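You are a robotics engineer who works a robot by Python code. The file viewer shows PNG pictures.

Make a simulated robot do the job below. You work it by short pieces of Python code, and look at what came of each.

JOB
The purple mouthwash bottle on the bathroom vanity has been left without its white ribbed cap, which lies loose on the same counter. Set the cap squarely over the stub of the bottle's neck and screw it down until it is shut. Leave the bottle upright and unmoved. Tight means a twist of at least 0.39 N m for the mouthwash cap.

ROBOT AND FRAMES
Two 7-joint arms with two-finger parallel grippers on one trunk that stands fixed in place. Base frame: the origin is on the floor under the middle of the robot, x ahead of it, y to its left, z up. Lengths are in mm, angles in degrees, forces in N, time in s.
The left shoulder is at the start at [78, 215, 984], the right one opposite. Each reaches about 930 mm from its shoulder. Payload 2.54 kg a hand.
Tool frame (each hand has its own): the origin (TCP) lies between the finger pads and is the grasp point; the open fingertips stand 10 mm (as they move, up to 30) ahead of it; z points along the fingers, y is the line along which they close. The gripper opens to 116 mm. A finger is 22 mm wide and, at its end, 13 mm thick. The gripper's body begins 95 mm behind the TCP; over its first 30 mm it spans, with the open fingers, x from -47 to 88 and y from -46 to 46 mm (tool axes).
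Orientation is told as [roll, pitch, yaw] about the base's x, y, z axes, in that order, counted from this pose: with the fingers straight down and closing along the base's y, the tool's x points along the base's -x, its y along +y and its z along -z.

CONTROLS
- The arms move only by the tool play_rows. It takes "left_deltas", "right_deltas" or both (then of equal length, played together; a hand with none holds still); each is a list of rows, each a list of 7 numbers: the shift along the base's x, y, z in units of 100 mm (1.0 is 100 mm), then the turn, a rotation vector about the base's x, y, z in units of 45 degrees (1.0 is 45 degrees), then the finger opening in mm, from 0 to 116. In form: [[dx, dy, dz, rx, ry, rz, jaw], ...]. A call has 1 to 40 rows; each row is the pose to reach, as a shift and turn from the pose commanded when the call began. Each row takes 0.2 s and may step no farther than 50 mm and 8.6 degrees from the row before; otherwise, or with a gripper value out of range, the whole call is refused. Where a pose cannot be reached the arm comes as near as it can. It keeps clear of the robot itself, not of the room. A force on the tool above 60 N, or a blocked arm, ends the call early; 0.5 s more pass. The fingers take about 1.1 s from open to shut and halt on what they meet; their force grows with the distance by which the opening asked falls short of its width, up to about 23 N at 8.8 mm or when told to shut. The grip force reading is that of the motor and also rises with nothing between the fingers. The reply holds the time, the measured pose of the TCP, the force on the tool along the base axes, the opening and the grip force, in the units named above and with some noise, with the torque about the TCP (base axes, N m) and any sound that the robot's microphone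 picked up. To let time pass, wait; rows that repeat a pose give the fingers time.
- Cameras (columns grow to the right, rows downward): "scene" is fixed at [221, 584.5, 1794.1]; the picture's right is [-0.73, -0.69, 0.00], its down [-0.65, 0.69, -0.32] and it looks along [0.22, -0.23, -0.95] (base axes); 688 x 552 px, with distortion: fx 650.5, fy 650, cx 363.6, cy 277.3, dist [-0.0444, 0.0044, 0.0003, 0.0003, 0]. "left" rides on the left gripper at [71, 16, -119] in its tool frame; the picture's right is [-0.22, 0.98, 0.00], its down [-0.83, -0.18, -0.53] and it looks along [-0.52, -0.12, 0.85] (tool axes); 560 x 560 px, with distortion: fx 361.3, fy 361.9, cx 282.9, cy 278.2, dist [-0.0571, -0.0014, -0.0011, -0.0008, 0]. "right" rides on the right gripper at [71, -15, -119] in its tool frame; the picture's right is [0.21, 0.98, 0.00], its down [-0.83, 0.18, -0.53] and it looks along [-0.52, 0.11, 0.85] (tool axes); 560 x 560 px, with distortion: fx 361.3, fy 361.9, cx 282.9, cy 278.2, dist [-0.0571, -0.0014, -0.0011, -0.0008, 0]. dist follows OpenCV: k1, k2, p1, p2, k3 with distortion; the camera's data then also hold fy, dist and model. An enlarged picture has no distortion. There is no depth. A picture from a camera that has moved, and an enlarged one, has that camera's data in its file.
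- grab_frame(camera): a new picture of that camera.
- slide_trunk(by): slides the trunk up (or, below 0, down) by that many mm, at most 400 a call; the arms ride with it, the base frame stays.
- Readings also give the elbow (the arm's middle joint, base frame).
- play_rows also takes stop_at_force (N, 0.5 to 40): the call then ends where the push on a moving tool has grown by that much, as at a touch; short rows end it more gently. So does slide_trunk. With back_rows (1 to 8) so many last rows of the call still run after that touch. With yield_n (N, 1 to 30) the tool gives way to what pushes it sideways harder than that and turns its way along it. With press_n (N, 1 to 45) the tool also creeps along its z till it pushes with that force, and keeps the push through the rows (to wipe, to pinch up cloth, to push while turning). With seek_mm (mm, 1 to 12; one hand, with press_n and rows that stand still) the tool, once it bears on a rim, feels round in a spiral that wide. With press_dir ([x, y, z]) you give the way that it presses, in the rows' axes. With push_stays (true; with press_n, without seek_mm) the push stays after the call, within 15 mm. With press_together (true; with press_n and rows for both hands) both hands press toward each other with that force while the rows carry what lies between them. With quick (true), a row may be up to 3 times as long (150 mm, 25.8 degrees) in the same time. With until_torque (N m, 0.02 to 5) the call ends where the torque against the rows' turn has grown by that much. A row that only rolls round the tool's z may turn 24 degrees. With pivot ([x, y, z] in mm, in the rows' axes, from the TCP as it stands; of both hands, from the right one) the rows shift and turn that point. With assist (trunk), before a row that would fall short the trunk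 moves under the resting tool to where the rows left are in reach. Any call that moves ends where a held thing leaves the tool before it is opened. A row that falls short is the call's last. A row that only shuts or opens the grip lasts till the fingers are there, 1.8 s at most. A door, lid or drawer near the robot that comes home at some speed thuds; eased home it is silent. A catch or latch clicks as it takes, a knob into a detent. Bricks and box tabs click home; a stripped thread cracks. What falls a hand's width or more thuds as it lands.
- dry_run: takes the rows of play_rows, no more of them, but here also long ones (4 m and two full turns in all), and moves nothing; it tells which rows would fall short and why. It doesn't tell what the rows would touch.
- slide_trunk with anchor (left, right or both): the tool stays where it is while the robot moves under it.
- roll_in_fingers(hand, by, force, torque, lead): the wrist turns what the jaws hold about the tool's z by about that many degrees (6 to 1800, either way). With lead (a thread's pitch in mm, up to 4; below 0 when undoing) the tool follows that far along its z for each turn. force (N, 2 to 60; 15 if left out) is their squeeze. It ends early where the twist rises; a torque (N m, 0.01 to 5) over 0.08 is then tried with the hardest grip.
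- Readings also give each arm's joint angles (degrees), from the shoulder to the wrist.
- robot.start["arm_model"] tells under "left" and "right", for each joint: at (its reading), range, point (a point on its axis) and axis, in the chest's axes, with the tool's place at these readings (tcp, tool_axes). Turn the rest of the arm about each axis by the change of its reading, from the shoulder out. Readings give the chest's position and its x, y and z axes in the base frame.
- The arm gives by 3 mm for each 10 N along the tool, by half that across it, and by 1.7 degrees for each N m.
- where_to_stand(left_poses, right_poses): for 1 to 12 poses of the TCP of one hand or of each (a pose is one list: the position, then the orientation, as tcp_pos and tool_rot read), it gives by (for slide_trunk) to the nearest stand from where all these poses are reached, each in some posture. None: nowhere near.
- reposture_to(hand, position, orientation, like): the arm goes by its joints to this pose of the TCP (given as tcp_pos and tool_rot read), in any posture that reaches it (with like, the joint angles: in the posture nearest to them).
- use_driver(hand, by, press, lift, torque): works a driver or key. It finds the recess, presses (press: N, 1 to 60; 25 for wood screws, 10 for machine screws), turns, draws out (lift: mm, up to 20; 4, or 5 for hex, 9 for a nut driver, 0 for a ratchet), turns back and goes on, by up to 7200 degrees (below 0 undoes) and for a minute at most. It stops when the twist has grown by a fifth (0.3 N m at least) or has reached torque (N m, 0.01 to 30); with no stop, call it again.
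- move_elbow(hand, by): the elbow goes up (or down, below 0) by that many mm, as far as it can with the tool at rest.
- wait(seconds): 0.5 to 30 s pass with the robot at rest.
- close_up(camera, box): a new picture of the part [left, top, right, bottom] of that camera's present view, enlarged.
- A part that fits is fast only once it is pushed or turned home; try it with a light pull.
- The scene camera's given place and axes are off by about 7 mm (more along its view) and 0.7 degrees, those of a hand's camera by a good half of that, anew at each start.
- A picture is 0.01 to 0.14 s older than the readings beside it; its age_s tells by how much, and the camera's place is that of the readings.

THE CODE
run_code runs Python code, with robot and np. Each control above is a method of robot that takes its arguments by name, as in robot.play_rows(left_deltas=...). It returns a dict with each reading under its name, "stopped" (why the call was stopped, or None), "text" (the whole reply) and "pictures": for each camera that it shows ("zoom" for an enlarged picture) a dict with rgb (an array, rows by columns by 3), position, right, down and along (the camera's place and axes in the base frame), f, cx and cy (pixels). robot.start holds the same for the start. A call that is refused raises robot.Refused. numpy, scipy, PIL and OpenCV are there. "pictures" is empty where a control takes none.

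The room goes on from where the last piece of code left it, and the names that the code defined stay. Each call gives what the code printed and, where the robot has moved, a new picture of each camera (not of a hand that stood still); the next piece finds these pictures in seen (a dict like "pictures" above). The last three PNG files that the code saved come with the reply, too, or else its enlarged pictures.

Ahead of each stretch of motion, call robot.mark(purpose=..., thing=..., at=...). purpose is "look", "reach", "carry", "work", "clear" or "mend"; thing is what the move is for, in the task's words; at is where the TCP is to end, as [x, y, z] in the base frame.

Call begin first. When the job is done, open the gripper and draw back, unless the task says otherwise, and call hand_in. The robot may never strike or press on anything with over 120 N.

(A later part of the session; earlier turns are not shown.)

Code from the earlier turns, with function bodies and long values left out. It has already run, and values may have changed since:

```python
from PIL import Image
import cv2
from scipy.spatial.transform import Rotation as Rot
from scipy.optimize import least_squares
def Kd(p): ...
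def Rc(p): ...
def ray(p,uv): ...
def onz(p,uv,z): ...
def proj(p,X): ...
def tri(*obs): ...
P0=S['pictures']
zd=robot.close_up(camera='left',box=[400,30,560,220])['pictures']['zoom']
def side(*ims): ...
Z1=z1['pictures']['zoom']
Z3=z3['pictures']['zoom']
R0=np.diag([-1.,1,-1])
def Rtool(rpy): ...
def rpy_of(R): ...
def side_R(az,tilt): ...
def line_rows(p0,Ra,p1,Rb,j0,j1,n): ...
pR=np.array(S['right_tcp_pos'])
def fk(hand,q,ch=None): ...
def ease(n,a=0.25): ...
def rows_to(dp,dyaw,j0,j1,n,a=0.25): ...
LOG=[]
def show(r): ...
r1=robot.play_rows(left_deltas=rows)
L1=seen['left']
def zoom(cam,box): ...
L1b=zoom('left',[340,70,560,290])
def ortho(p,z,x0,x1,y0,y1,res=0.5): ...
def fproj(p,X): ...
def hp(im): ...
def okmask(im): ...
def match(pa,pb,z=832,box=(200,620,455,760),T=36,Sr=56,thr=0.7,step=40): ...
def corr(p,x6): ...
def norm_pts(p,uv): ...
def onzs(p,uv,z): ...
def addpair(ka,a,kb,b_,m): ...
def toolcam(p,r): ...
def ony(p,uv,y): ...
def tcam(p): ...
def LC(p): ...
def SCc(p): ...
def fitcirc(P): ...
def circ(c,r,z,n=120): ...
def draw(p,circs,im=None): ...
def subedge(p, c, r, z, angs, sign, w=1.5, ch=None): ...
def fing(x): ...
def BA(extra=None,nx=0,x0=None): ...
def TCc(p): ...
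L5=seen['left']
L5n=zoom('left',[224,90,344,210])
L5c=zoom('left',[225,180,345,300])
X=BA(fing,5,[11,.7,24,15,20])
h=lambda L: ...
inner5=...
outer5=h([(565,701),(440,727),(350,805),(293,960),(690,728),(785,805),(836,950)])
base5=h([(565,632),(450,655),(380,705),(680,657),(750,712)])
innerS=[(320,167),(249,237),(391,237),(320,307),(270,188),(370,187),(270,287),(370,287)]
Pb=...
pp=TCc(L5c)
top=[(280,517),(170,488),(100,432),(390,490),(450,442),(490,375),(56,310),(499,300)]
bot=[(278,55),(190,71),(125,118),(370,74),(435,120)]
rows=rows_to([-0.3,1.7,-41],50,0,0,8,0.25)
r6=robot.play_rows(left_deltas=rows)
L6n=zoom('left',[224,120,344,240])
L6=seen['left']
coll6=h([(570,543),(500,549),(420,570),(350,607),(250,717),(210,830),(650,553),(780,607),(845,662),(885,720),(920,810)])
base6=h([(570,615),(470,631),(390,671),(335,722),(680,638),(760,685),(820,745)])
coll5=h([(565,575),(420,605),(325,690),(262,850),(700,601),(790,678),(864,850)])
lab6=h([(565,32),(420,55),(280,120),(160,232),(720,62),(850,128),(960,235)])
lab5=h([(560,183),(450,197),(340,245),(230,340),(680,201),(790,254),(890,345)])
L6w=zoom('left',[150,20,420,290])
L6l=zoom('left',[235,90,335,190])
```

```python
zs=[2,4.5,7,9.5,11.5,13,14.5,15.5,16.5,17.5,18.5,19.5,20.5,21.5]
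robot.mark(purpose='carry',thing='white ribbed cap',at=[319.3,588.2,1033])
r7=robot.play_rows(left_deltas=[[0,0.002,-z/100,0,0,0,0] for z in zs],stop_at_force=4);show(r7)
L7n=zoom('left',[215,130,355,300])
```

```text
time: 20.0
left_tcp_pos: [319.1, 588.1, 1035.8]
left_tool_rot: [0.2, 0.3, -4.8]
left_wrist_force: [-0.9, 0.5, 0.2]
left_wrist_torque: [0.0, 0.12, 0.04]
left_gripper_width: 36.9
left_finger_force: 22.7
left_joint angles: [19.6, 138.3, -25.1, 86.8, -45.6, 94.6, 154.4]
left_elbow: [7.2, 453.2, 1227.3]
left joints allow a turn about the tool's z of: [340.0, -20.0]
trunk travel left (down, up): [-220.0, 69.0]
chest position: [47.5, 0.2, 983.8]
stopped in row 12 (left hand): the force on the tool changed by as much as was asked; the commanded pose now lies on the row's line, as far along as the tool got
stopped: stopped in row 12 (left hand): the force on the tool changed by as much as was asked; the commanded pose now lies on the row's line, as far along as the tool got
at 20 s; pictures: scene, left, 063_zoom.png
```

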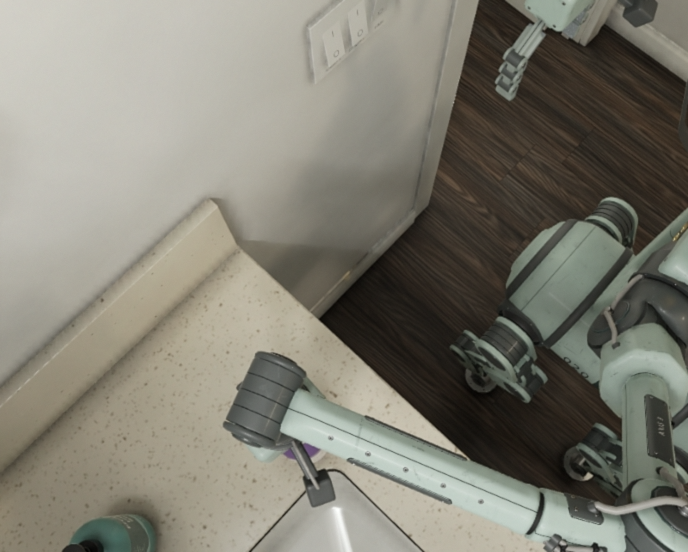

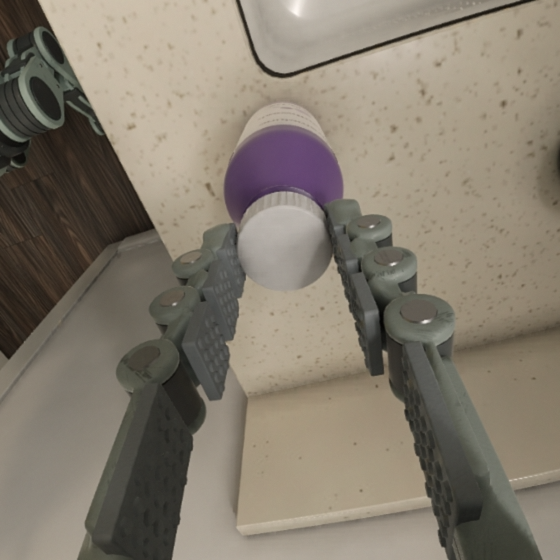

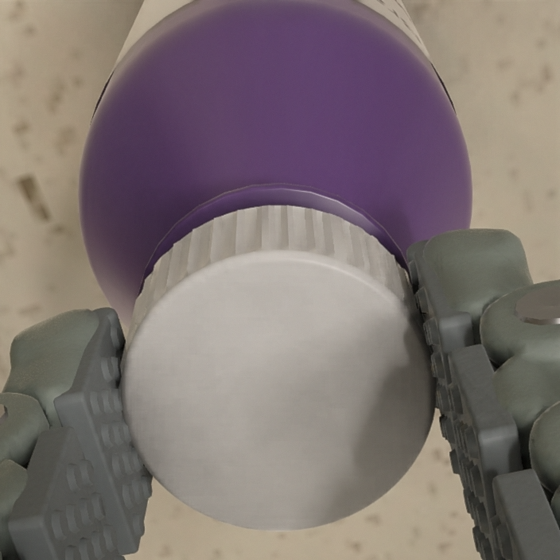

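```python
BC=np.array([319.6,588.3])
def unwrap(p,c=BC,r=32.7):
    a=np.radians(np.arange(0,360,0.33));z=np.arange(962,832,-0.8)
    A,Zz=np.meshgrid(a,z);Pw=np.stack([c[0]+r*np.cos(A).ravel(),c[1]+r*np.sin(A).ravel(),Zz.ravel()],1)
    uv=fproj(p,Pw);vis=((np.array(p['position'])[:2]-Pw[:,:2])*(Pw[:,:2]-c)).sum(1)>0
    uv[~vis]=-100;uv=uv.reshape(A.shape+(2,)).astype(np.float32)
    im=cv2.remap(p['rgb'],uv[...,0],uv[...,1],cv2.INTER_CUBIC)
    for d in range(0,360,30): cv2.line(im,(int(d/.33),0),(int(d/.33),6),(0,255,0),1)
    return im
L7l=zoom('left',[225,85,345,205])
REF=[unwrap(LC(zd)),unwrap(LC(L1b)),unwrap(SCc(Z1)),unwrap(LC(L5n)),unwrap(LC(L6l)),unwrap(LC(L7l))]
ang=[0,0,4,12,24,38,52,66,80,94,106,115,120]
robot.mark(purpose='work',thing='white ribbed cap',at=[319.2,588.2,1032])
r8=robot.play_rows(left_deltas=[[0,0,0,0,0,-a/45,0] for a in ang],press_n=12,until_torque=0.25,push_stays=True);show(r8)
L8l=zoom('left',[225,85,345,205]);L8n=zoom('left',[215,130,355,300])
Image.fromarray(np.vstack(REF+[unwrap(LC(L8l))])).save('a.png');Image.fromarray(side(L8l['rgb'],L8n['rgb'])).save('b.png')
```

```text
time: 23.0
left_tcp_pos: [319.0, 588.4, 1034.1]
left_tool_rot: [0.2, 0.5, -124.8]
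left_wrist_force: [-0.4, 0.8, 11.7]
left_still pressing with: 12
left_wrist_torque: [0.0, 0.16, 0.04]
left_gripper_width: 36.9
left_finger_force: 22.6
left_joint angles: [29.9, 120.3, -12.5, 87.4, -63.5, 109.8, 46.0]
left_elbow: [7.8, 517.7, 1146.1]
left joints allow a turn about the tool's z of: [220.0, -140.0]
trunk travel left (down, up): [-220.0, 69.0]
chest position: [47.5, -1.6, 983.6]
stopped: None
at 23 s; pictures: scene, left, a.png, b.png
```

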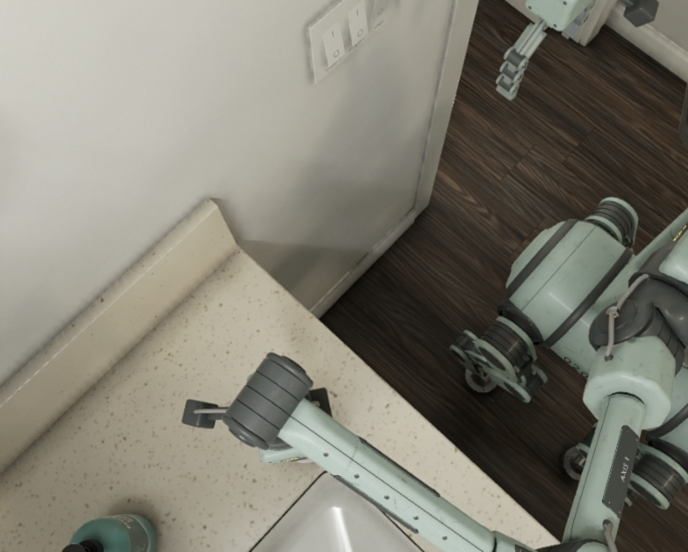

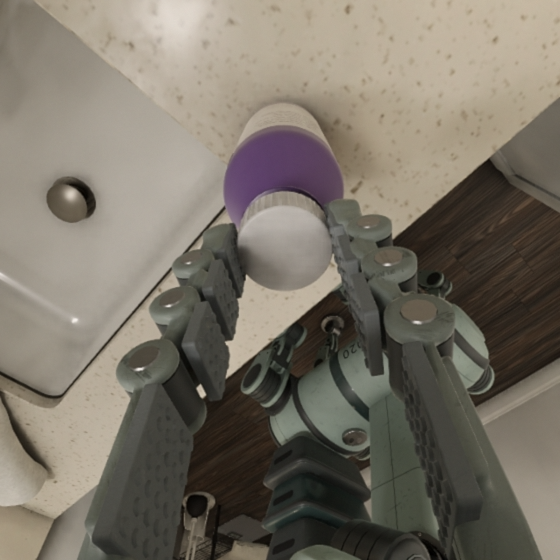

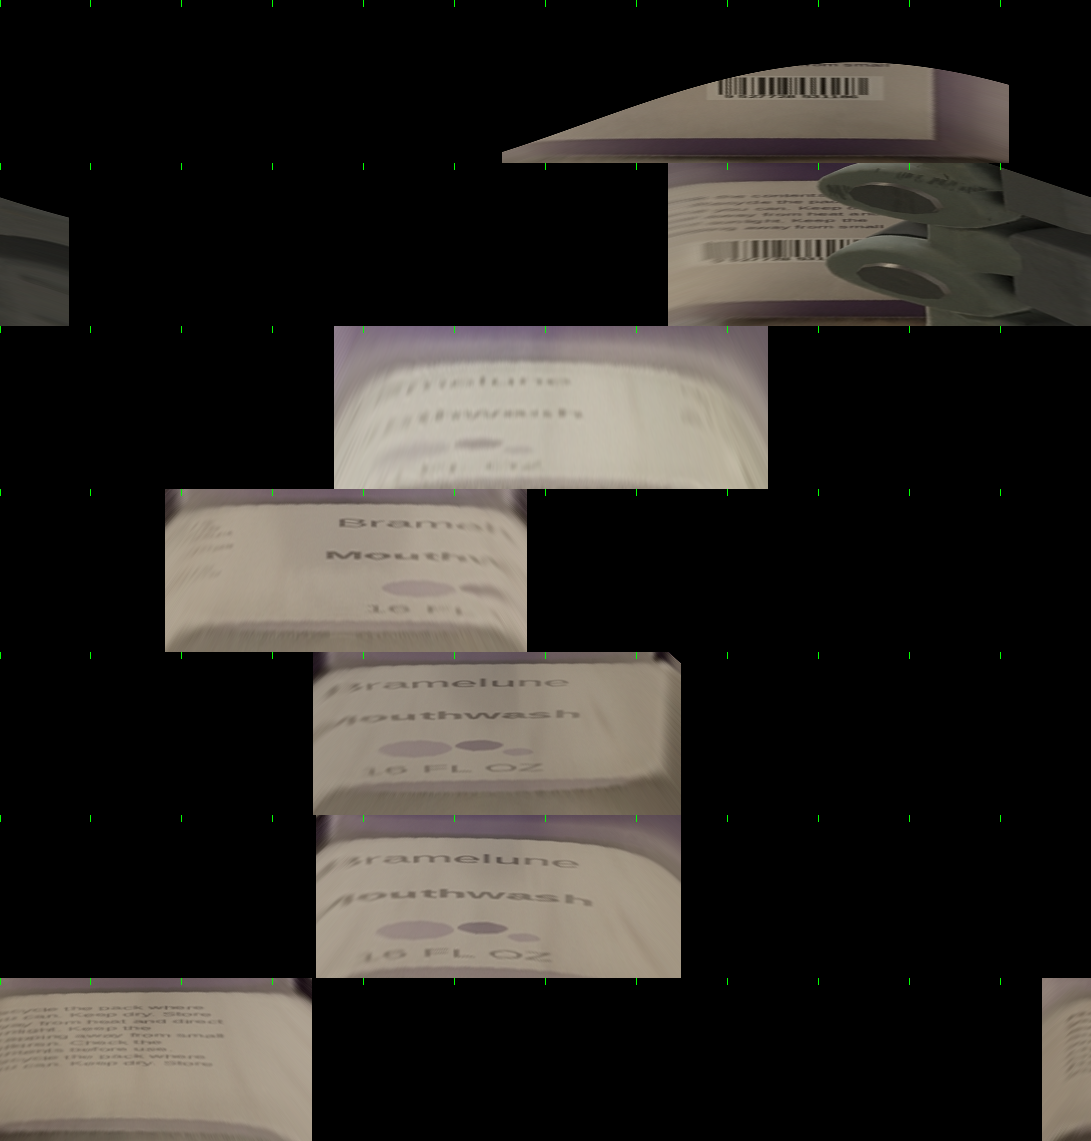

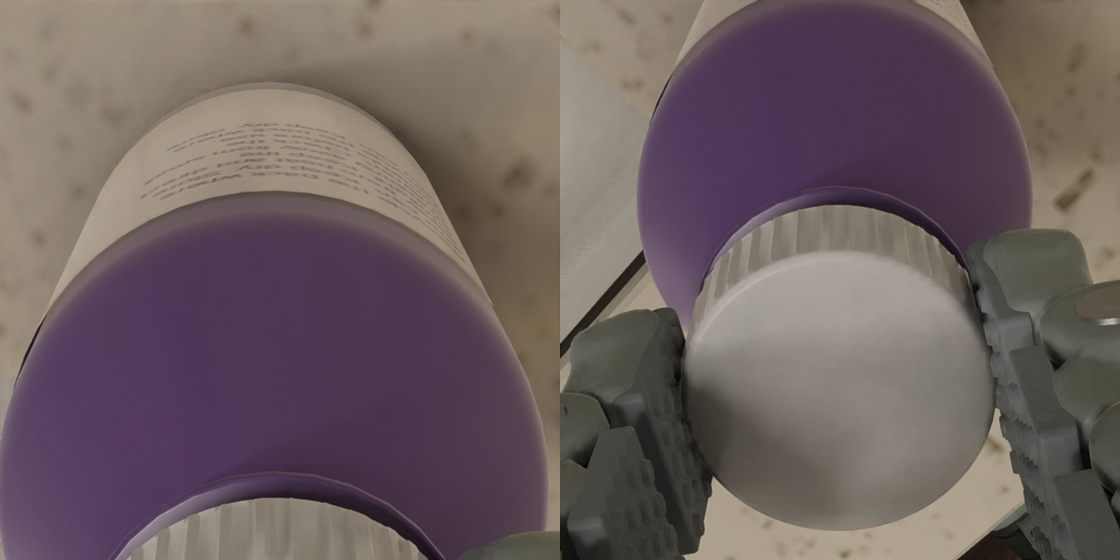

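```python
steps=[4,9,13,13,13,13,13,13,12,10,8,7]+[6]*14
ang=np.cumsum(steps);print(ang[-1])
rows=[[0,0,0,0,0,-float(a)/45,0] for a in ang]
print(robot.dry_run(left_deltas=rows)['text'])
robot.mark(purpose='work',thing='white ribbed cap',at=[319.2,588.2,1032])
r9=robot.play_rows(left_deltas=rows,press_n=20,until_torque=0.15,push_stays=True);show(r9)
L9l=zoom('left',[225,85,345,205]);L9n=zoom('left',[215,130,355,300])
REF=[REF[0],REF[3],REF[4],unwrap(LC(L8l))]
Image.fromarray(np.vstack(REF+[unwrap(LC(L9l))])).save('a.png');Image.fromarray(side(L9l['rgb'],L9n['rgb'])).save('b.png')
```

```text
212
every row is in reach
time: 27.1
left_tcp_pos: [317.8, 586.5, 1032.5]
left_tool_rot: [-0.1, 0.1, 85.6]
left_wrist_force: [-0.6, -1.2, 2.7]
left_wrist_torque: [-0.03, 0.08, 0.02]
left_gripper_width: 36.9
left_finger_force: 22.4
left_joint angles: [33.0, 113.4, -7.8, 87.4, -69.4, 116.5, -100.6]
left_elbow: [19.1, 540.0, 1107.1]
left joints allow a turn about the tool's z of: [70.0, -290.0]
trunk travel left (down, up): [-220.0, 69.0]
chest position: [47.8, -1.3, 983.1]
stopped in row 17 (left hand): the torque grew by the amount asked; the commanded pose is now the measured one
stopped: stopped in row 17 (left hand): the torque grew by the amount asked; the commanded pose is now the measured one
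at 27 s; pictures: scene, left, a.png, b.png
```

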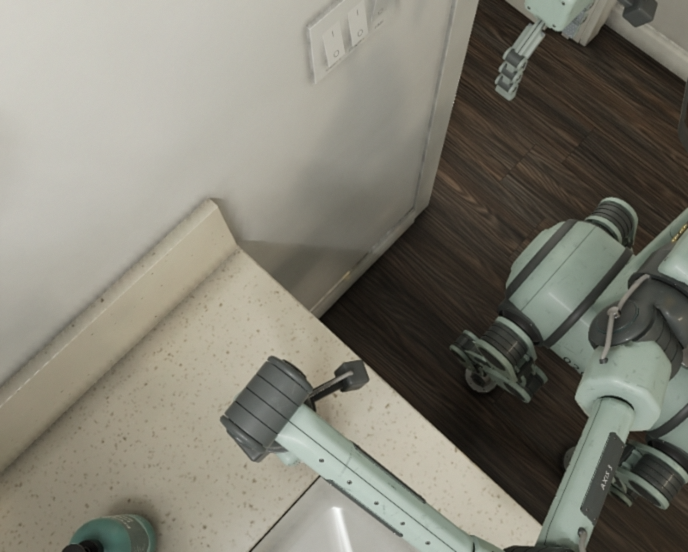

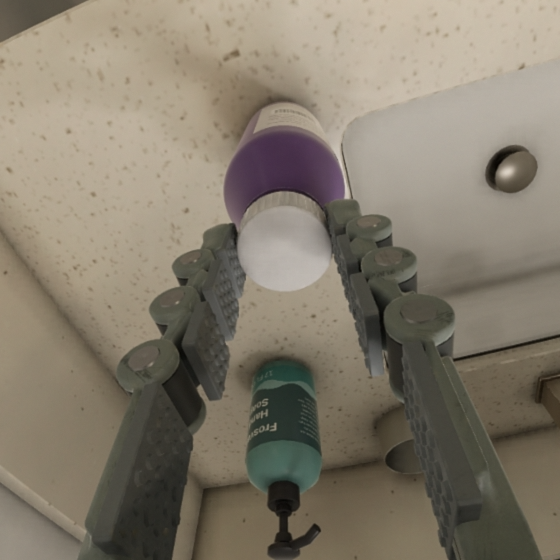

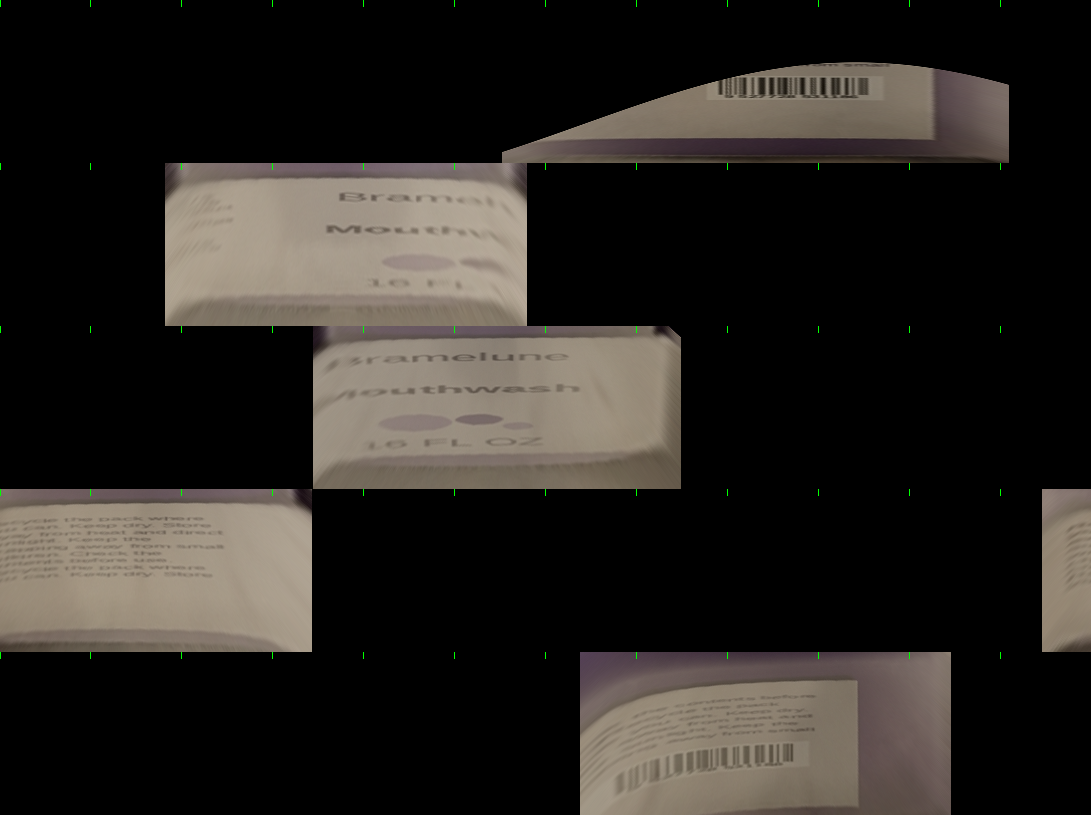

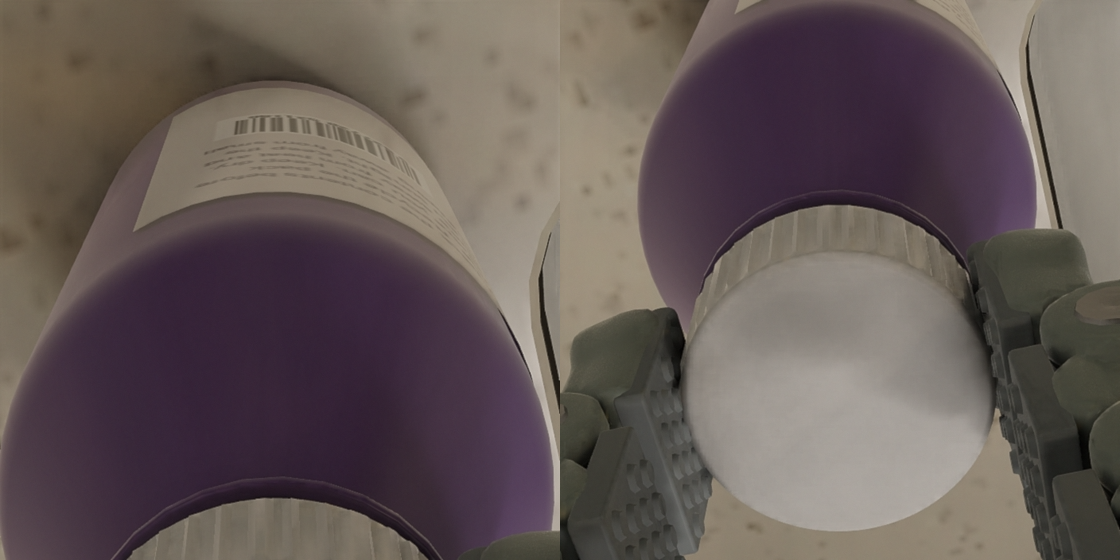

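```python
L9=seen['left'];print(L9['position'],L9['along'])
def register(p,refs):
    D=[]
    for q in refs:
        m=match(LC(p),q,z=X[12],Sr=16,thr=0.75)
        for x in m: D.append((x[0],onzs(q,[x[1]],X[12])[0]))
    uv=np.array([d[0] for d in D]);W=np.array([d[1] for d in D])
    f=lambda x:np.r_[((onzs(corr(p,X[:6]+x),uv,X[12])-W)[:,:2]/0.4).ravel(),x/[.7,.7,.7,.1,.1,.1]]
    o=least_squares(f,np.zeros(6),loss='soft_l1');print('reg',len(D),o.x)
    return X[:6]+o.x
RF=[LC(L5),LC(L1),SCc(P0['scene'])]
x9=register(L9,RF);x6=register(L6,RF)
lab9=[(134,231),(200,203),(270,193),(340,201),(420,236),(480,286)]
bl9=[(174,116),(220,94),(270,87),(320,94),(370,118)]
col9=[(277,477),(200,490),(125,535),(350,488),(435,537)]
print('now',[fitcirc(onzs(corr(L9l,x9),u,z)) for u,z in ((bl9,851),(lab9,952),(col9,1008))])
def fitc_r(P,r):
    P=np.array(P)[:,:2];return least_squares(lambda c:np.linalg.norm(P-c,axis=1)-r,BC).x
print('now',[fitc_r(onzs(corr(L9l,x9),u,z),r) for u,z,r in ((bl9,851,32.7),(lab9,952,32.7),(col9,1008,18.7))])
bl6=[(272,78),(220,85),(170,107),(325,86),(375,110)]
print('before',[fitc_r(onzs(corr(p,x6),u,z),r) for p,u,z,r in ((L6l,bl6,851,32.7),(L6n,lab6,952,32.7),(L6n,coll6,1008,18.7))])
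Image.fromarray(side(draw(corr(L9l,x9),[(BC,32.7,851),(BC,32.7,952),(BC,18.7,1008)]),draw(corr(L6l,x6),[(BC,32.7,851),(BC,32.7,952),(BC,18.7,1008)]))).save('a.png')
```

```text
[ 296.1  518.4 1152.1] [ 0.16  0.51 -0.85]
reg 203 [ 0.03 -0.35  0.64 -0.    0.14 -0.16]
reg 167 [-0.18 -0.84  0.32  0.04  0.    0.02]
now [(array([317.96, 585.76]), np.float64(31.50745878608831)), (array([318.03, 587.26]), np.float64(33.45247479070473)), (array([318.  , 588.65]), np.float64(20.68630173559064))]
now [array([318.34, 586.98]), array([317.67, 586.52]), array([317.33, 586.5 ])]
before [array([320.04, 588.53]), array([319.06, 588.51]), array([319.13, 588.43])]
at 27 s; pictures: a.png
```

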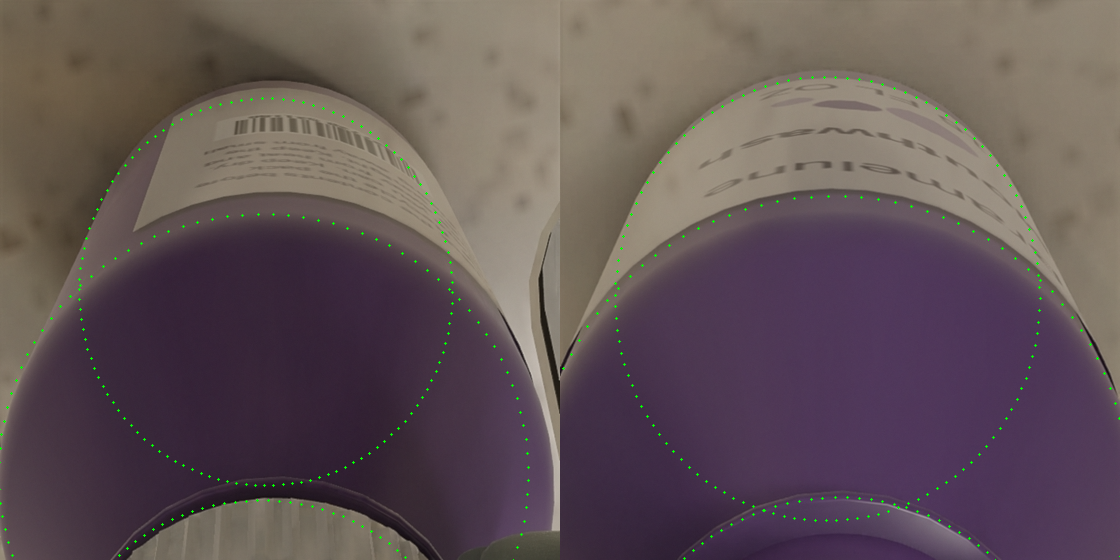

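```python
ang=[0,0,0,0,0,0.8,1.6,2.4,3.2,4.0]
robot.mark(purpose='work',thing='white ribbed cap',at=[318,586.8,1032])
r10=robot.play_rows(left_deltas=[[0,0,0,0,0,-a/45,0] for a in ang],press_n=38,until_torque=0.55,push_stays=True);show(r10)
L10l=zoom('left',[225,85,345,205]);L10n=zoom('left',[215,130,355,300])
BC2=np.array([318,586.7])
Image.fromarray(np.vstack([REF[0],unwrap(LC(L9l),BC2),unwrap(LC(L10l),BC2)])).save('a.png');Image.fromarray(side(L10l['rgb'],L10n['rgb'])).save('b.png')
```

```text
time: 29.6
left_tcp_pos: [317.3, 584.7, 1031.7]
left_tool_rot: [-1.5, -0.6, 82.1]
left_wrist_force: [4.4, -0.6, 36.8]
left_still pressing with: 38
left_wrist_torque: [-0.11, -0.04, 0.18]
left_gripper_width: 36.9
left_finger_force: 22.7
left_joint angles: [36.3, 112.5, -9.7, 88.7, -70.4, 116.1, -103.4]
left_elbow: [16.5, 540.1, 1101.0]
left joints allow a turn about the tool's z of: [60.0, -290.0]
trunk travel left (down, up): [-220.0, 69.0]
chest position: [46.3, -3.5, 983.0]
stopped: None
at 30 s; pictures: scene, left, a.png, b.png
```

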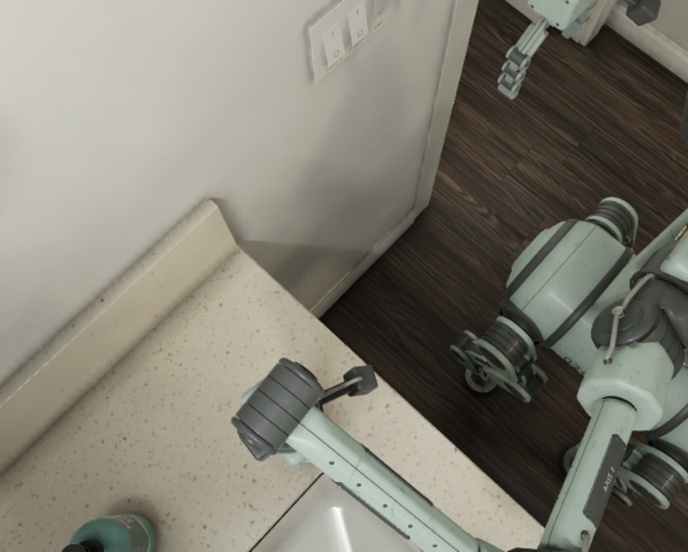

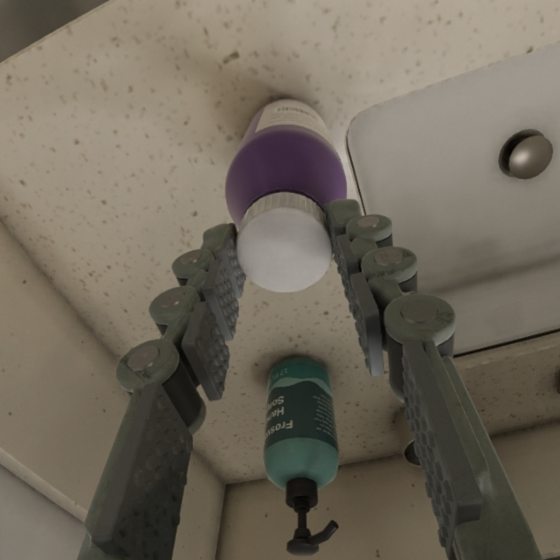

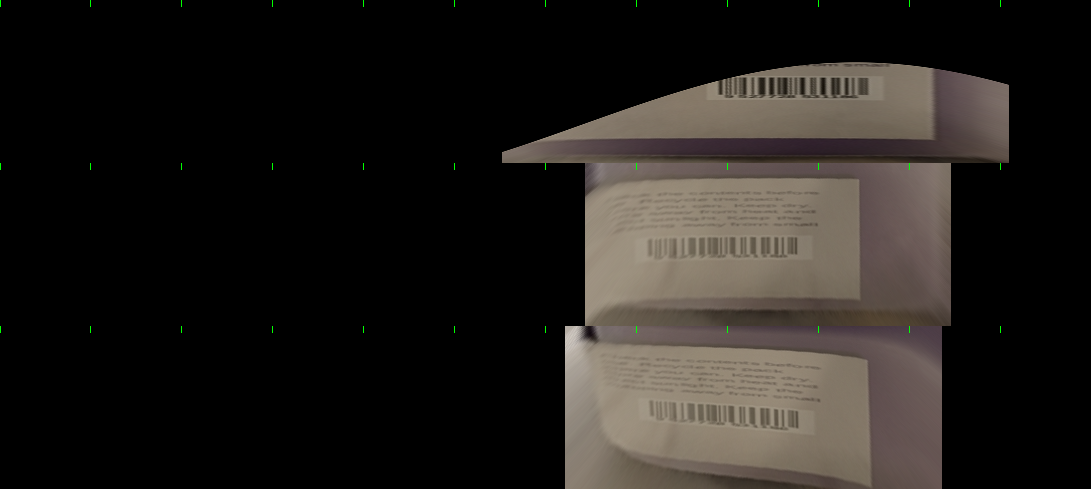

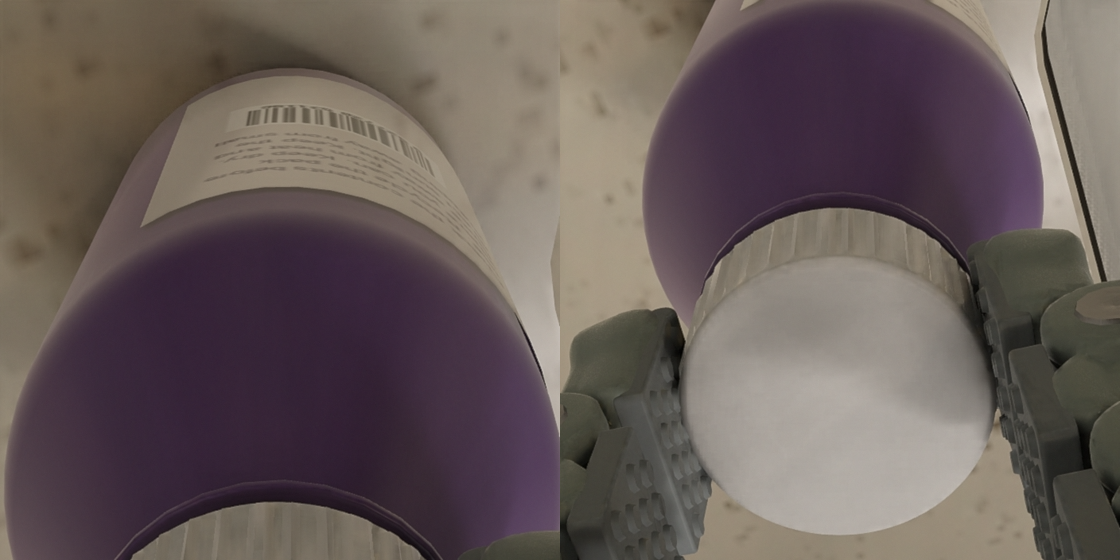

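```python
L10=seen['left'];x10=register(L10,RF)
def gray(p,s=1.5):
    g=np.log(p['rgb'][...,1].astype(np.float32)+10);return cv2.GaussianBlur(g,(0,0),s)-cv2.GaussianBlur(g,(0,0),12)
from scipy.ndimage import map_coordinates
def samp(g,uv): return map_coordinates(g,[uv[:,1],uv[:,0]],order=1,mode='nearest')
def track(pa,pb,c,a0,a1,init=(0,)):
    A,Zz=np.meshgrid(np.radians(np.arange(a0,a1,0.7)),np.arange(846,957,1.0))
    Pm=np.stack([32.7*np.cos(A).ravel(),32.7*np.sin(A).ravel(),Zz.ravel()-834],1);o3=np.r_[c,834]
    best=None
    for i0 in init:
        x=np.array([0,0,0,0,i0],float)
        for s in (5,3,1.5):
            va=samp(gray(pa,s),fproj(pa,Pm+o3));gb=gray(pb,s)
            f=lambda x:samp(gb,fproj(pb,(Rot.from_rotvec([x[2],x[3],0],degrees=True)*Rot.from_rotvec([0,0,x[4]],degrees=True)).apply(Pm)+o3+[x[0],x[1],0]))-va
            o=least_squares(lambda y:f(y-10),x+10,diff_step=2e-3,loss='soft_l1',f_scale=0.05);x=o.x-10
        if best is None or o.cost<best[1]: best=(x,o.cost)
    return best
print('bottle dx dy tiltx tilty yaw',track(corr(L9l,x9),corr(L10l,x10),BC2,215,295))
def ribs(p):
    a=np.radians(np.arange(-40,65,0.1));A,Zz=np.meshgrid(a,np.arange(4,28,0.2))
    uv=fproj(TCc(p),np.stack([18.8*np.cos(A).ravel()+.1,18.8*np.sin(A).ravel()+.2,Zz.ravel()],1)).reshape(A.shape+(2,)).astype(np.float32)
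    return cv2.remap(p['rgb'],uv[...,0],uv[...,1],cv2.INTER_CUBIC)
Image.fromarray(np.vstack([ribs(p) for p in (L7n,L8n,L9n,L10n)])).save('a.png')
for r in (r7,r8,r9,r10):
    R=Rtool(r['left_tool_rot']);p,Rf,_=fk('left',r['left_joint angles'],r['chest position']);print(np.degrees(R[:2,2]),np.degrees(Rf[:2,2]),p,r['left_tcp_pos'],r['chest axes'])
```

```text
reg 186 [ 1.   -1.03  1.33  0.04  0.16 -0.02]
bottle dx dy tiltx tilty yaw (array([ 0.1 , -1.19,  0.19, -0.27, -3.09]), np.float64(0.8800107914209367))
[-0.28  0.22] [-0.23  0.13] [ 318.75  587.98 1036.06] [319.1, 588.1, 1035.8] [[1.0, 0.0, 0.0001], [0.0, 1.0, 0.0], [-0.0001, 0.0, 1.0]]
[0.45 0.3 ] [0.3  0.26] [ 318.92  586.37 1033.71] [319.0, 588.4, 1034.1] [[1.0, 0.0, 0.0008], [0.0, 1.0, 0.0011], [-0.0008, -0.0011, 1.0]]
[ 0.09 -0.11] [ 0.24 -0.05] [ 317.83  586.44 1032.63] [317.8, 586.5, 1032.5] [[1.0, 0.0, 0.0004], [0.0, 1.0, 0.0006], [-0.0004, -0.0006, 1.0]]
[1.57 0.39] [1.6  0.21] [ 315.95  584.42 1029.31] [317.3, 584.7, 1031.7] [[1.0, 0.0, 0.0017], [0.0, 1.0, 0.0035], [-0.0017, -0.0035, 1.0]]
at 30 s; pictures: a.png
```

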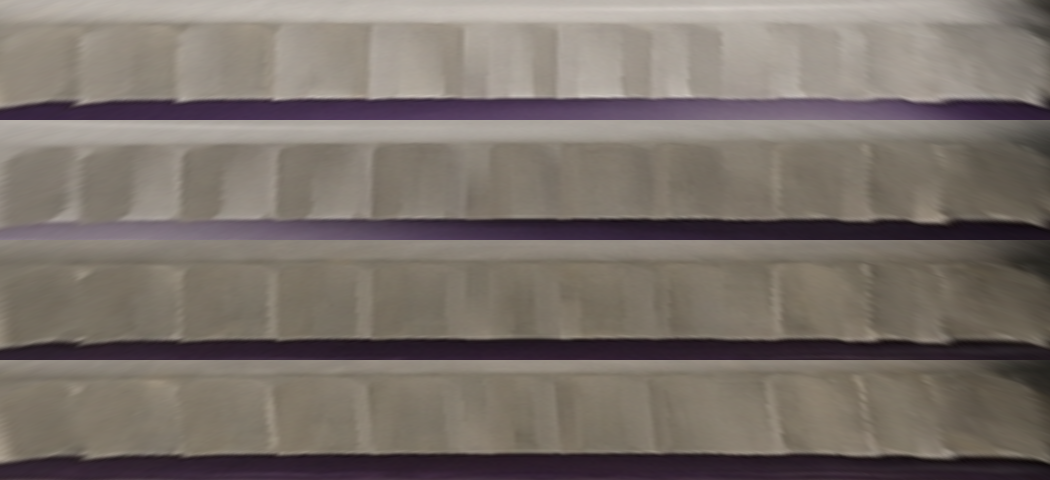

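```python
rows=[[0.068*s,0.018*s,0,0,0,-a/45,0] for s,a in [(0.2,0),(0.5,0),(0.8,0),(1,0),(1,0.6),(1,1.3),(1,2.0)]]
robot.mark(purpose='work',thing='white ribbed cap',at=[318,585.5,1032])
r11=robot.play_rows(left_deltas=rows,press_n=38,push_stays=True);show(r11)
L11l=zoom('left',[225,85,345,205]);L11n=zoom('left',[215,130,355,300])
L11=robot.grab_frame(camera='left')['pictures']['left'];x11=register(L11,RF)
print('bottle dx dy tiltx tilty yaw',track(corr(L9l,x9),corr(L11l,x11),BC2,215,295,(-3,)))
print('lean',np.degrees(Rtool(r11['left_tool_rot'])[:2,2]))
Image.fromarray(np.vstack([ribs(p) for p in (L7n,L9n,L10n,L11n)])).save('a.png');Image.fromarray(side(L11l['rgb'],L11n['rgb'])).save('b.png')
```

```text
time: 31.4
left_tcp_pos: [320.1, 586.7, 1030.9]
left_tool_rot: [-0.5, -0.7, 80.2]
left_wrist_force: [-5.6, -1.0, 36.6]
left_still pressing with: 38
left_wrist_torque: [-0.04, 0.37, 0.16]
left_gripper_width: 36.9
left_finger_force: 22.8
left_joint angles: [33.3, 112.1, -7.4, 87.7, -70.8, 116.6, -105.5]
left_elbow: [23.1, 542.7, 1100.6]
left joints allow a turn about the tool's z of: [60.0, -300.0]
trunk travel left (down, up): [-220.0, 69.0]
chest position: [45.5, -2.3, 982.8]
stopped: None
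reg 180 [ 0.72  0.09  0.15  0.    0.06 -0.12]
bottle dx dy tiltx tilty yaw (array([ 0.19, -0.54,  0.13,  0.66, -5.06]), np.float64(1.4562620633840564))
lean [0.61 0.6 ]
at 31 s; pictures: scene, left, a.png, b.png
```

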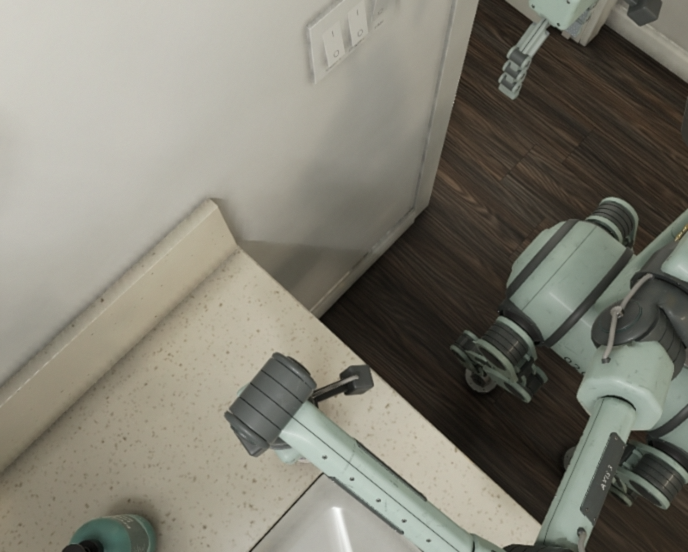

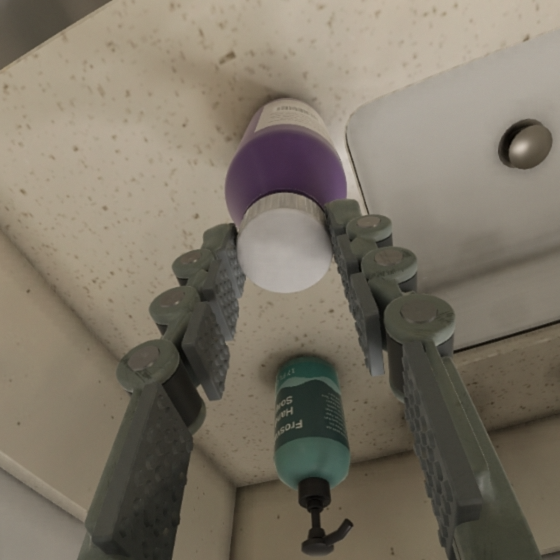

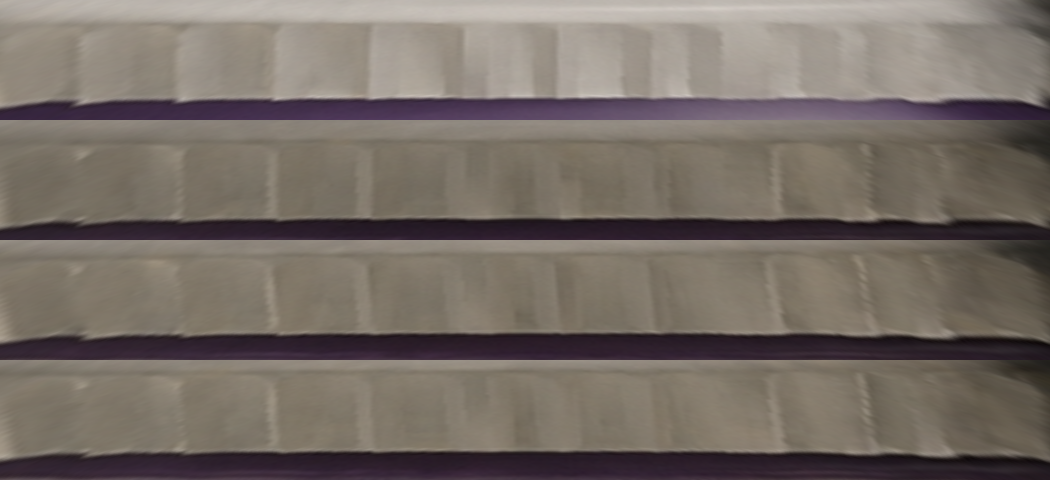

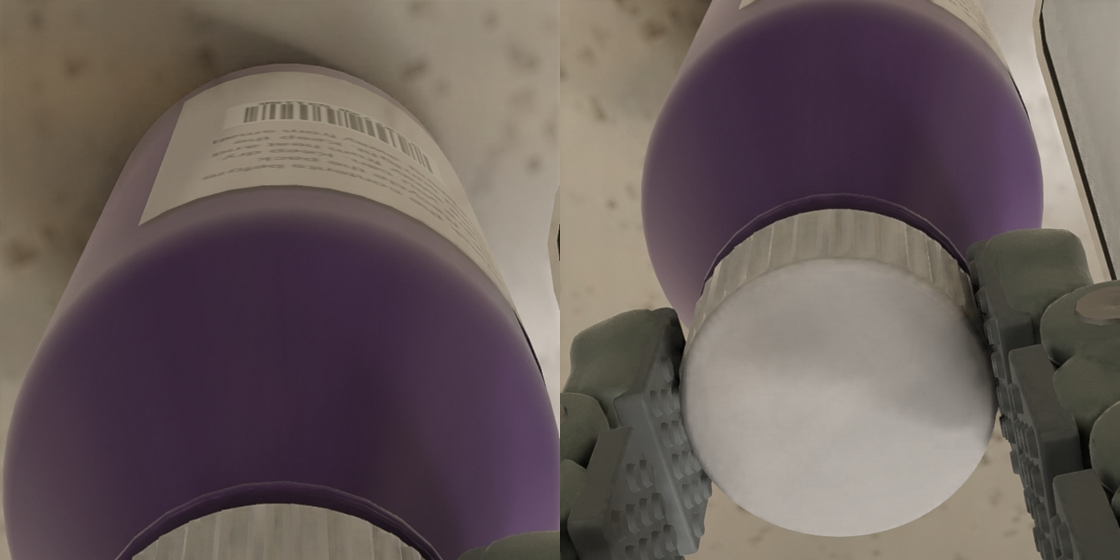

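```python
def rows_pose(dp,Ra,Rb,j0,j1,n,a=0.2,nrot=None):
    rv=Rot.from_matrix(Rb@Ra.T).as_rotvec(degrees=True);nrot=nrot or n
    sr=np.r_[ease(nrot,a),np.ones(n-nrot)]
    return [[float(x) for x in (*(np.array(dp)*s/100),*(rv*t/45),j0+(j1-j0)*t)] for s,t in zip(ease(n,a),sr)]
print(r11['right_tcp_pos'],r7['right_tcp_pos'],r1['right_tcp_pos'],pR)
import warnings;warnings.filterwarnings('ignore')
for az,tilt in [(90,0),(94,0),(98,0),(90,5),(94,5),(98,5)]:
    for y in (508,512,516,520):
        t=robot.dry_run(right_deltas=rows_pose(np.array([319.5,y,915])-pR,R0,side_R(az,tilt),116,90,22,nrot=20))['text']
        print(az,tilt,y,t[:150])
```

```text
[400.9, 60.8, 1126.4] [401.5, 63.7, 1124.1] [401.6, 63.8, 1124.1] [ 401.6   63.7 1124. ]
90 0 508 every row is in reach
90 0 512 every row is in reach
90 0 516 right hand would fall short: row 22 (row 22: joint 2, 5 at its end (1 is at the shoulder); short by 5.0 mm and 0.0 degrees; the last pose is in reach 
90 0 520 right hand would fall short: row 21, 22 (row 21: joint 2 at its end (1 is at the shoulder); short by 8.0 mm and 0.0 degrees; no clear posture reaches 
94 0 508 every row is in reach
94 0 512 every row is in reach
94 0 516 every row is in reach
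94 0 520 right hand would fall short: row 21, 22 (row 21: joint 2 at its end (1 is at the shoulder); short by 7.0 mm and 0.0 degrees; no clear posture reaches 
98 0 508 every row is in reach
98 0 512 every row is in reach
98 0 516 every row is in reach
98 0 520 right hand would fall short: row 21, 22 (row 21: joint 2 at its end (1 is at the shoulder); short by 4.0 mm and 0.0 degrees; no clear posture reaches 
90 5 508 right hand would fall short: row 22 (row 22: joint 2, 5 at its end (1 is at the shoulder); short by 4.0 mm and 0.0 degrees; another posture of the arm
90 5 512 right hand would fall short: row 21, 22 (row 21: joint 2, 5 at its end (1 is at the shoulder); short by 7.0 mm and 0.0 degrees; another posture of the
90 5 516 right hand would fall short: row 21, 22 (row 21: joint 2, 5 at its end (1 is at the shoulder); short by 11.0 mm and 0.0 degrees; the last pose is in r
90 5 520 right hand would fall short: row 20, 21, 22 (row 20: joint 2, 5 at its end (1 is at the shoulder); short by 5.0 mm and 0.0 degrees; no clear posture r
94 5 508 every row is in reach
94 5 512 right hand would fall short: row 22 (row 22: joint 2, 5 at its end (1 is at the shoulder); short by 3.0 mm and 0.0 degrees; another posture of the arm
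94 5 516 right hand would fall short: row 21, 22 (row 21: joint 2 at its end (1 is at the shoulder); short by 7.0 mm and 0.0 degrees; the last pose is in reach
94 5 520 right hand would fall short: row 21, 22 (row 21: joint 2, 5 at its end (1 is at the shoulder); short by 9.0 mm and 0.0 degrees; no clear posture reach
98 5 508 every row is in reach
98 5 512 every row is in reach
98 5 516 right hand would fall short: row 21, 22 (row 21: joint 2 at its end (1 is at the shoulder); short by 4.0 mm and 0.0 degrees; the last pose is in reach
98 5 520 right hand would fall short: row 21, 22 (row 21: joint 2 at its end (1 is at the shoulder); short by 8.0 mm and 0.0 degrees; no clear posture reaches
at 31 s; pictures: scene
```

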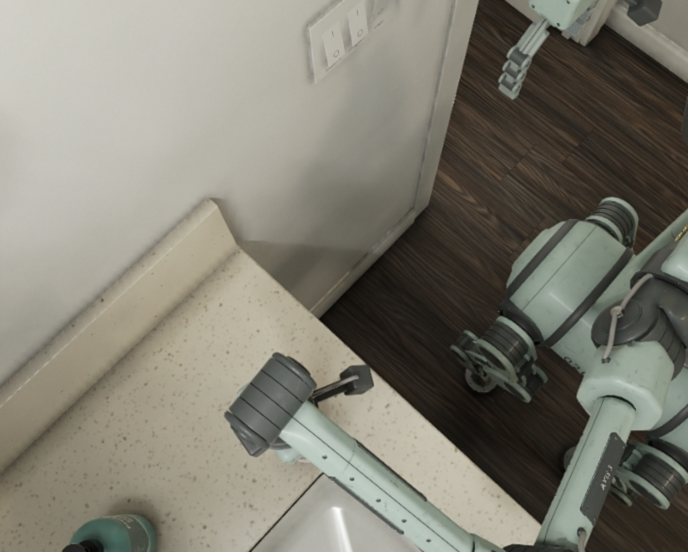

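```python
RR=side_R(94,0);tR=np.array([321.5,515,915.])
rr=rows_pose(tR-pR,R0,RR,116,90,22,nrot=20)
lr=[[-0.066*s,-0.016*s,0,0,0,0,0] for s in [0.6]+[1]*21]
d=robot.dry_run(left_deltas=lr,right_deltas=rr);print(d['text'])
if d['text'].startswith('every'):
    robot.mark(purpose='reach',thing='purple mouthwash bottle',at=[321.5,515,915])
    r12=robot.play_rows(left_deltas=lr,right_deltas=rr);LOG.append(r12);print(r12['text'])
```

```text
every row is in reach
time: 36.2
left_tcp_pos: [317.0, 587.1, 1030.2]
left_tool_rot: [-1.3, -1.0, 79.9]
left_wrist_force: [3.8, 0.1, 36.8]
left_wrist_torque: [0.07, 0.0, -0.04]
left_gripper_width: 36.9
left_finger_force: 22.8
left_joint angles: [35.0, 115.3, -11.9, 89.0, -68.3, 113.1, -106.9]
left_elbow: [10.3, 531.5, 1114.1]
right_tcp_pos: [322.3, 511.9, 918.1]
right_tool_rot: [139.6, 89.8, 53.8]
right_wrist_force: [-0.2, 0.4, -0.1]
right_wrist_torque: [0.0, -0.02, -0.02]
right_gripper_width: 92.1
right_finger_force: 0.0
right_joint angles: [79.8, -23.5, -93.5, 77.1, 157.9, 7.0, 102.9]
right_elbow: [388.6, -57.7, 930.9]
left joints allow a turn about the tool's z of: [60.0, -300.0]
right joints allow a turn about the tool's z of: [70.0, -270.0]
trunk travel left (down, up): [-220.0, 69.0]
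chest position: [46.9, -2.6, 983.6]
chest axes: [[1.0, 0.0, 0.0015], [0.0, 1.0, 0.0036], [-0.0015, -0.0036, 1.0]]
at 36 s; pictures: scene, right, left
```

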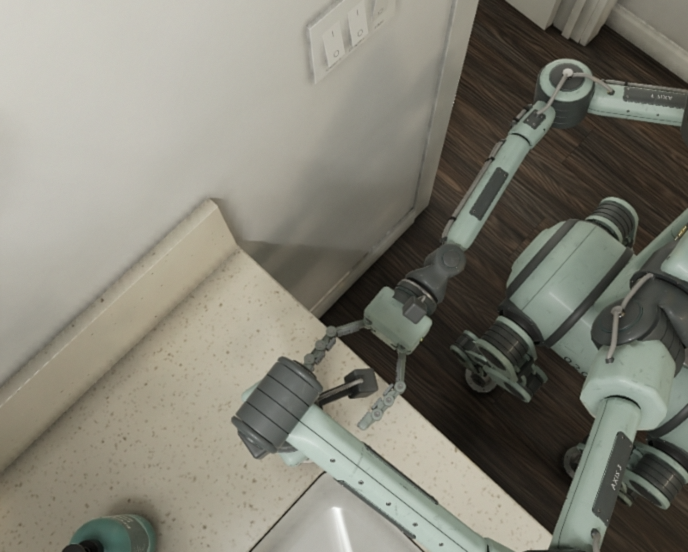

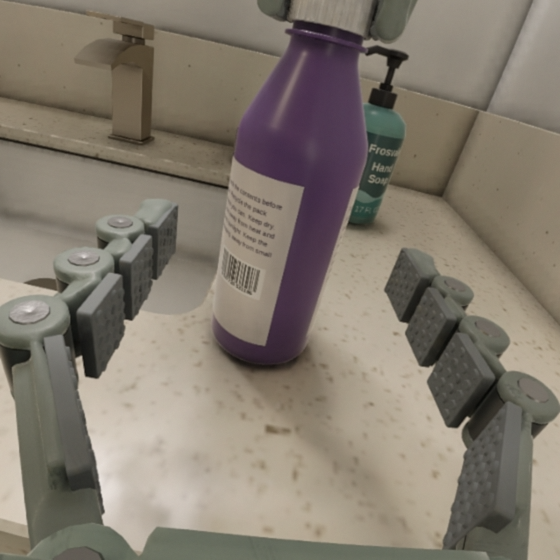

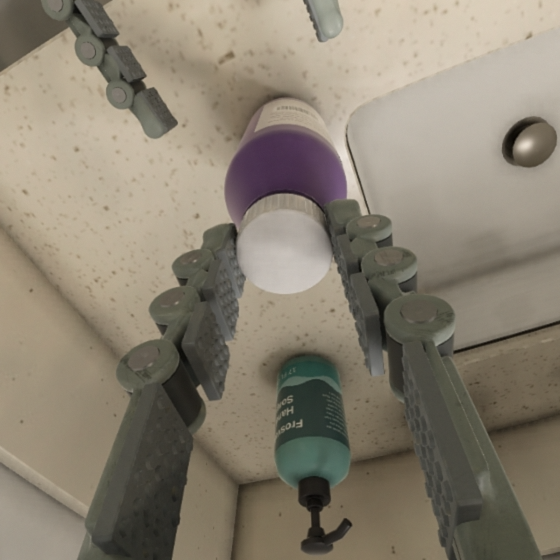

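```python
L12=seen['left'];R12=seen['right']
R12c=zoom('right',[255,0,425,110]);R12b=zoom('right',[170,140,410,380]);L12f=zoom('left',[100,0,360,200]);L12l=zoom('left',[225,85,345,205]);L12n=zoom('left',[215,130,355,300])
x12=register(L12,RF)
print('bottle',track(corr(L9l,x9),corr(L12l,x12),BC2,215,295,(-5,)))
print('tips',onzs(corr(L12,x12),[(160,135),(168,130),(325,41),(319,40)],929),onzs(corr(L12,x12),[(177,122)],907))
print('lean',np.degrees(Rtool(r12['left_tool_rot'])[:2,2]))
Image.fromarray(side(R12c['rgb'],R12b['rgb'])).save('a.png');Image.fromarray(side(L12f['rgb'],L12n['rgb'])).save('b.png');Image.fromarray(np.vstack([ribs(p) for p in (L7n,L11n,L12n)])).save('c.png')
```

```text
reg 140 [ 0.47 -0.34 -0.09  0.02  0.04 -0.04]
bottle (array([ 0.05, -0.61,  0.13, -0.17, -5.49]), np.float64(1.8805898472666744))
tips [[376.26 536.6  929.  ]
 [370.41 536.06 929.  ]
 [272.28 529.37 929.  ]
 [274.98 527.79 929.  ]] [[370.76 535.51 907.  ]]
lean [1.46 0.76]
at 36 s; pictures: a.png, b.png, c.png
```

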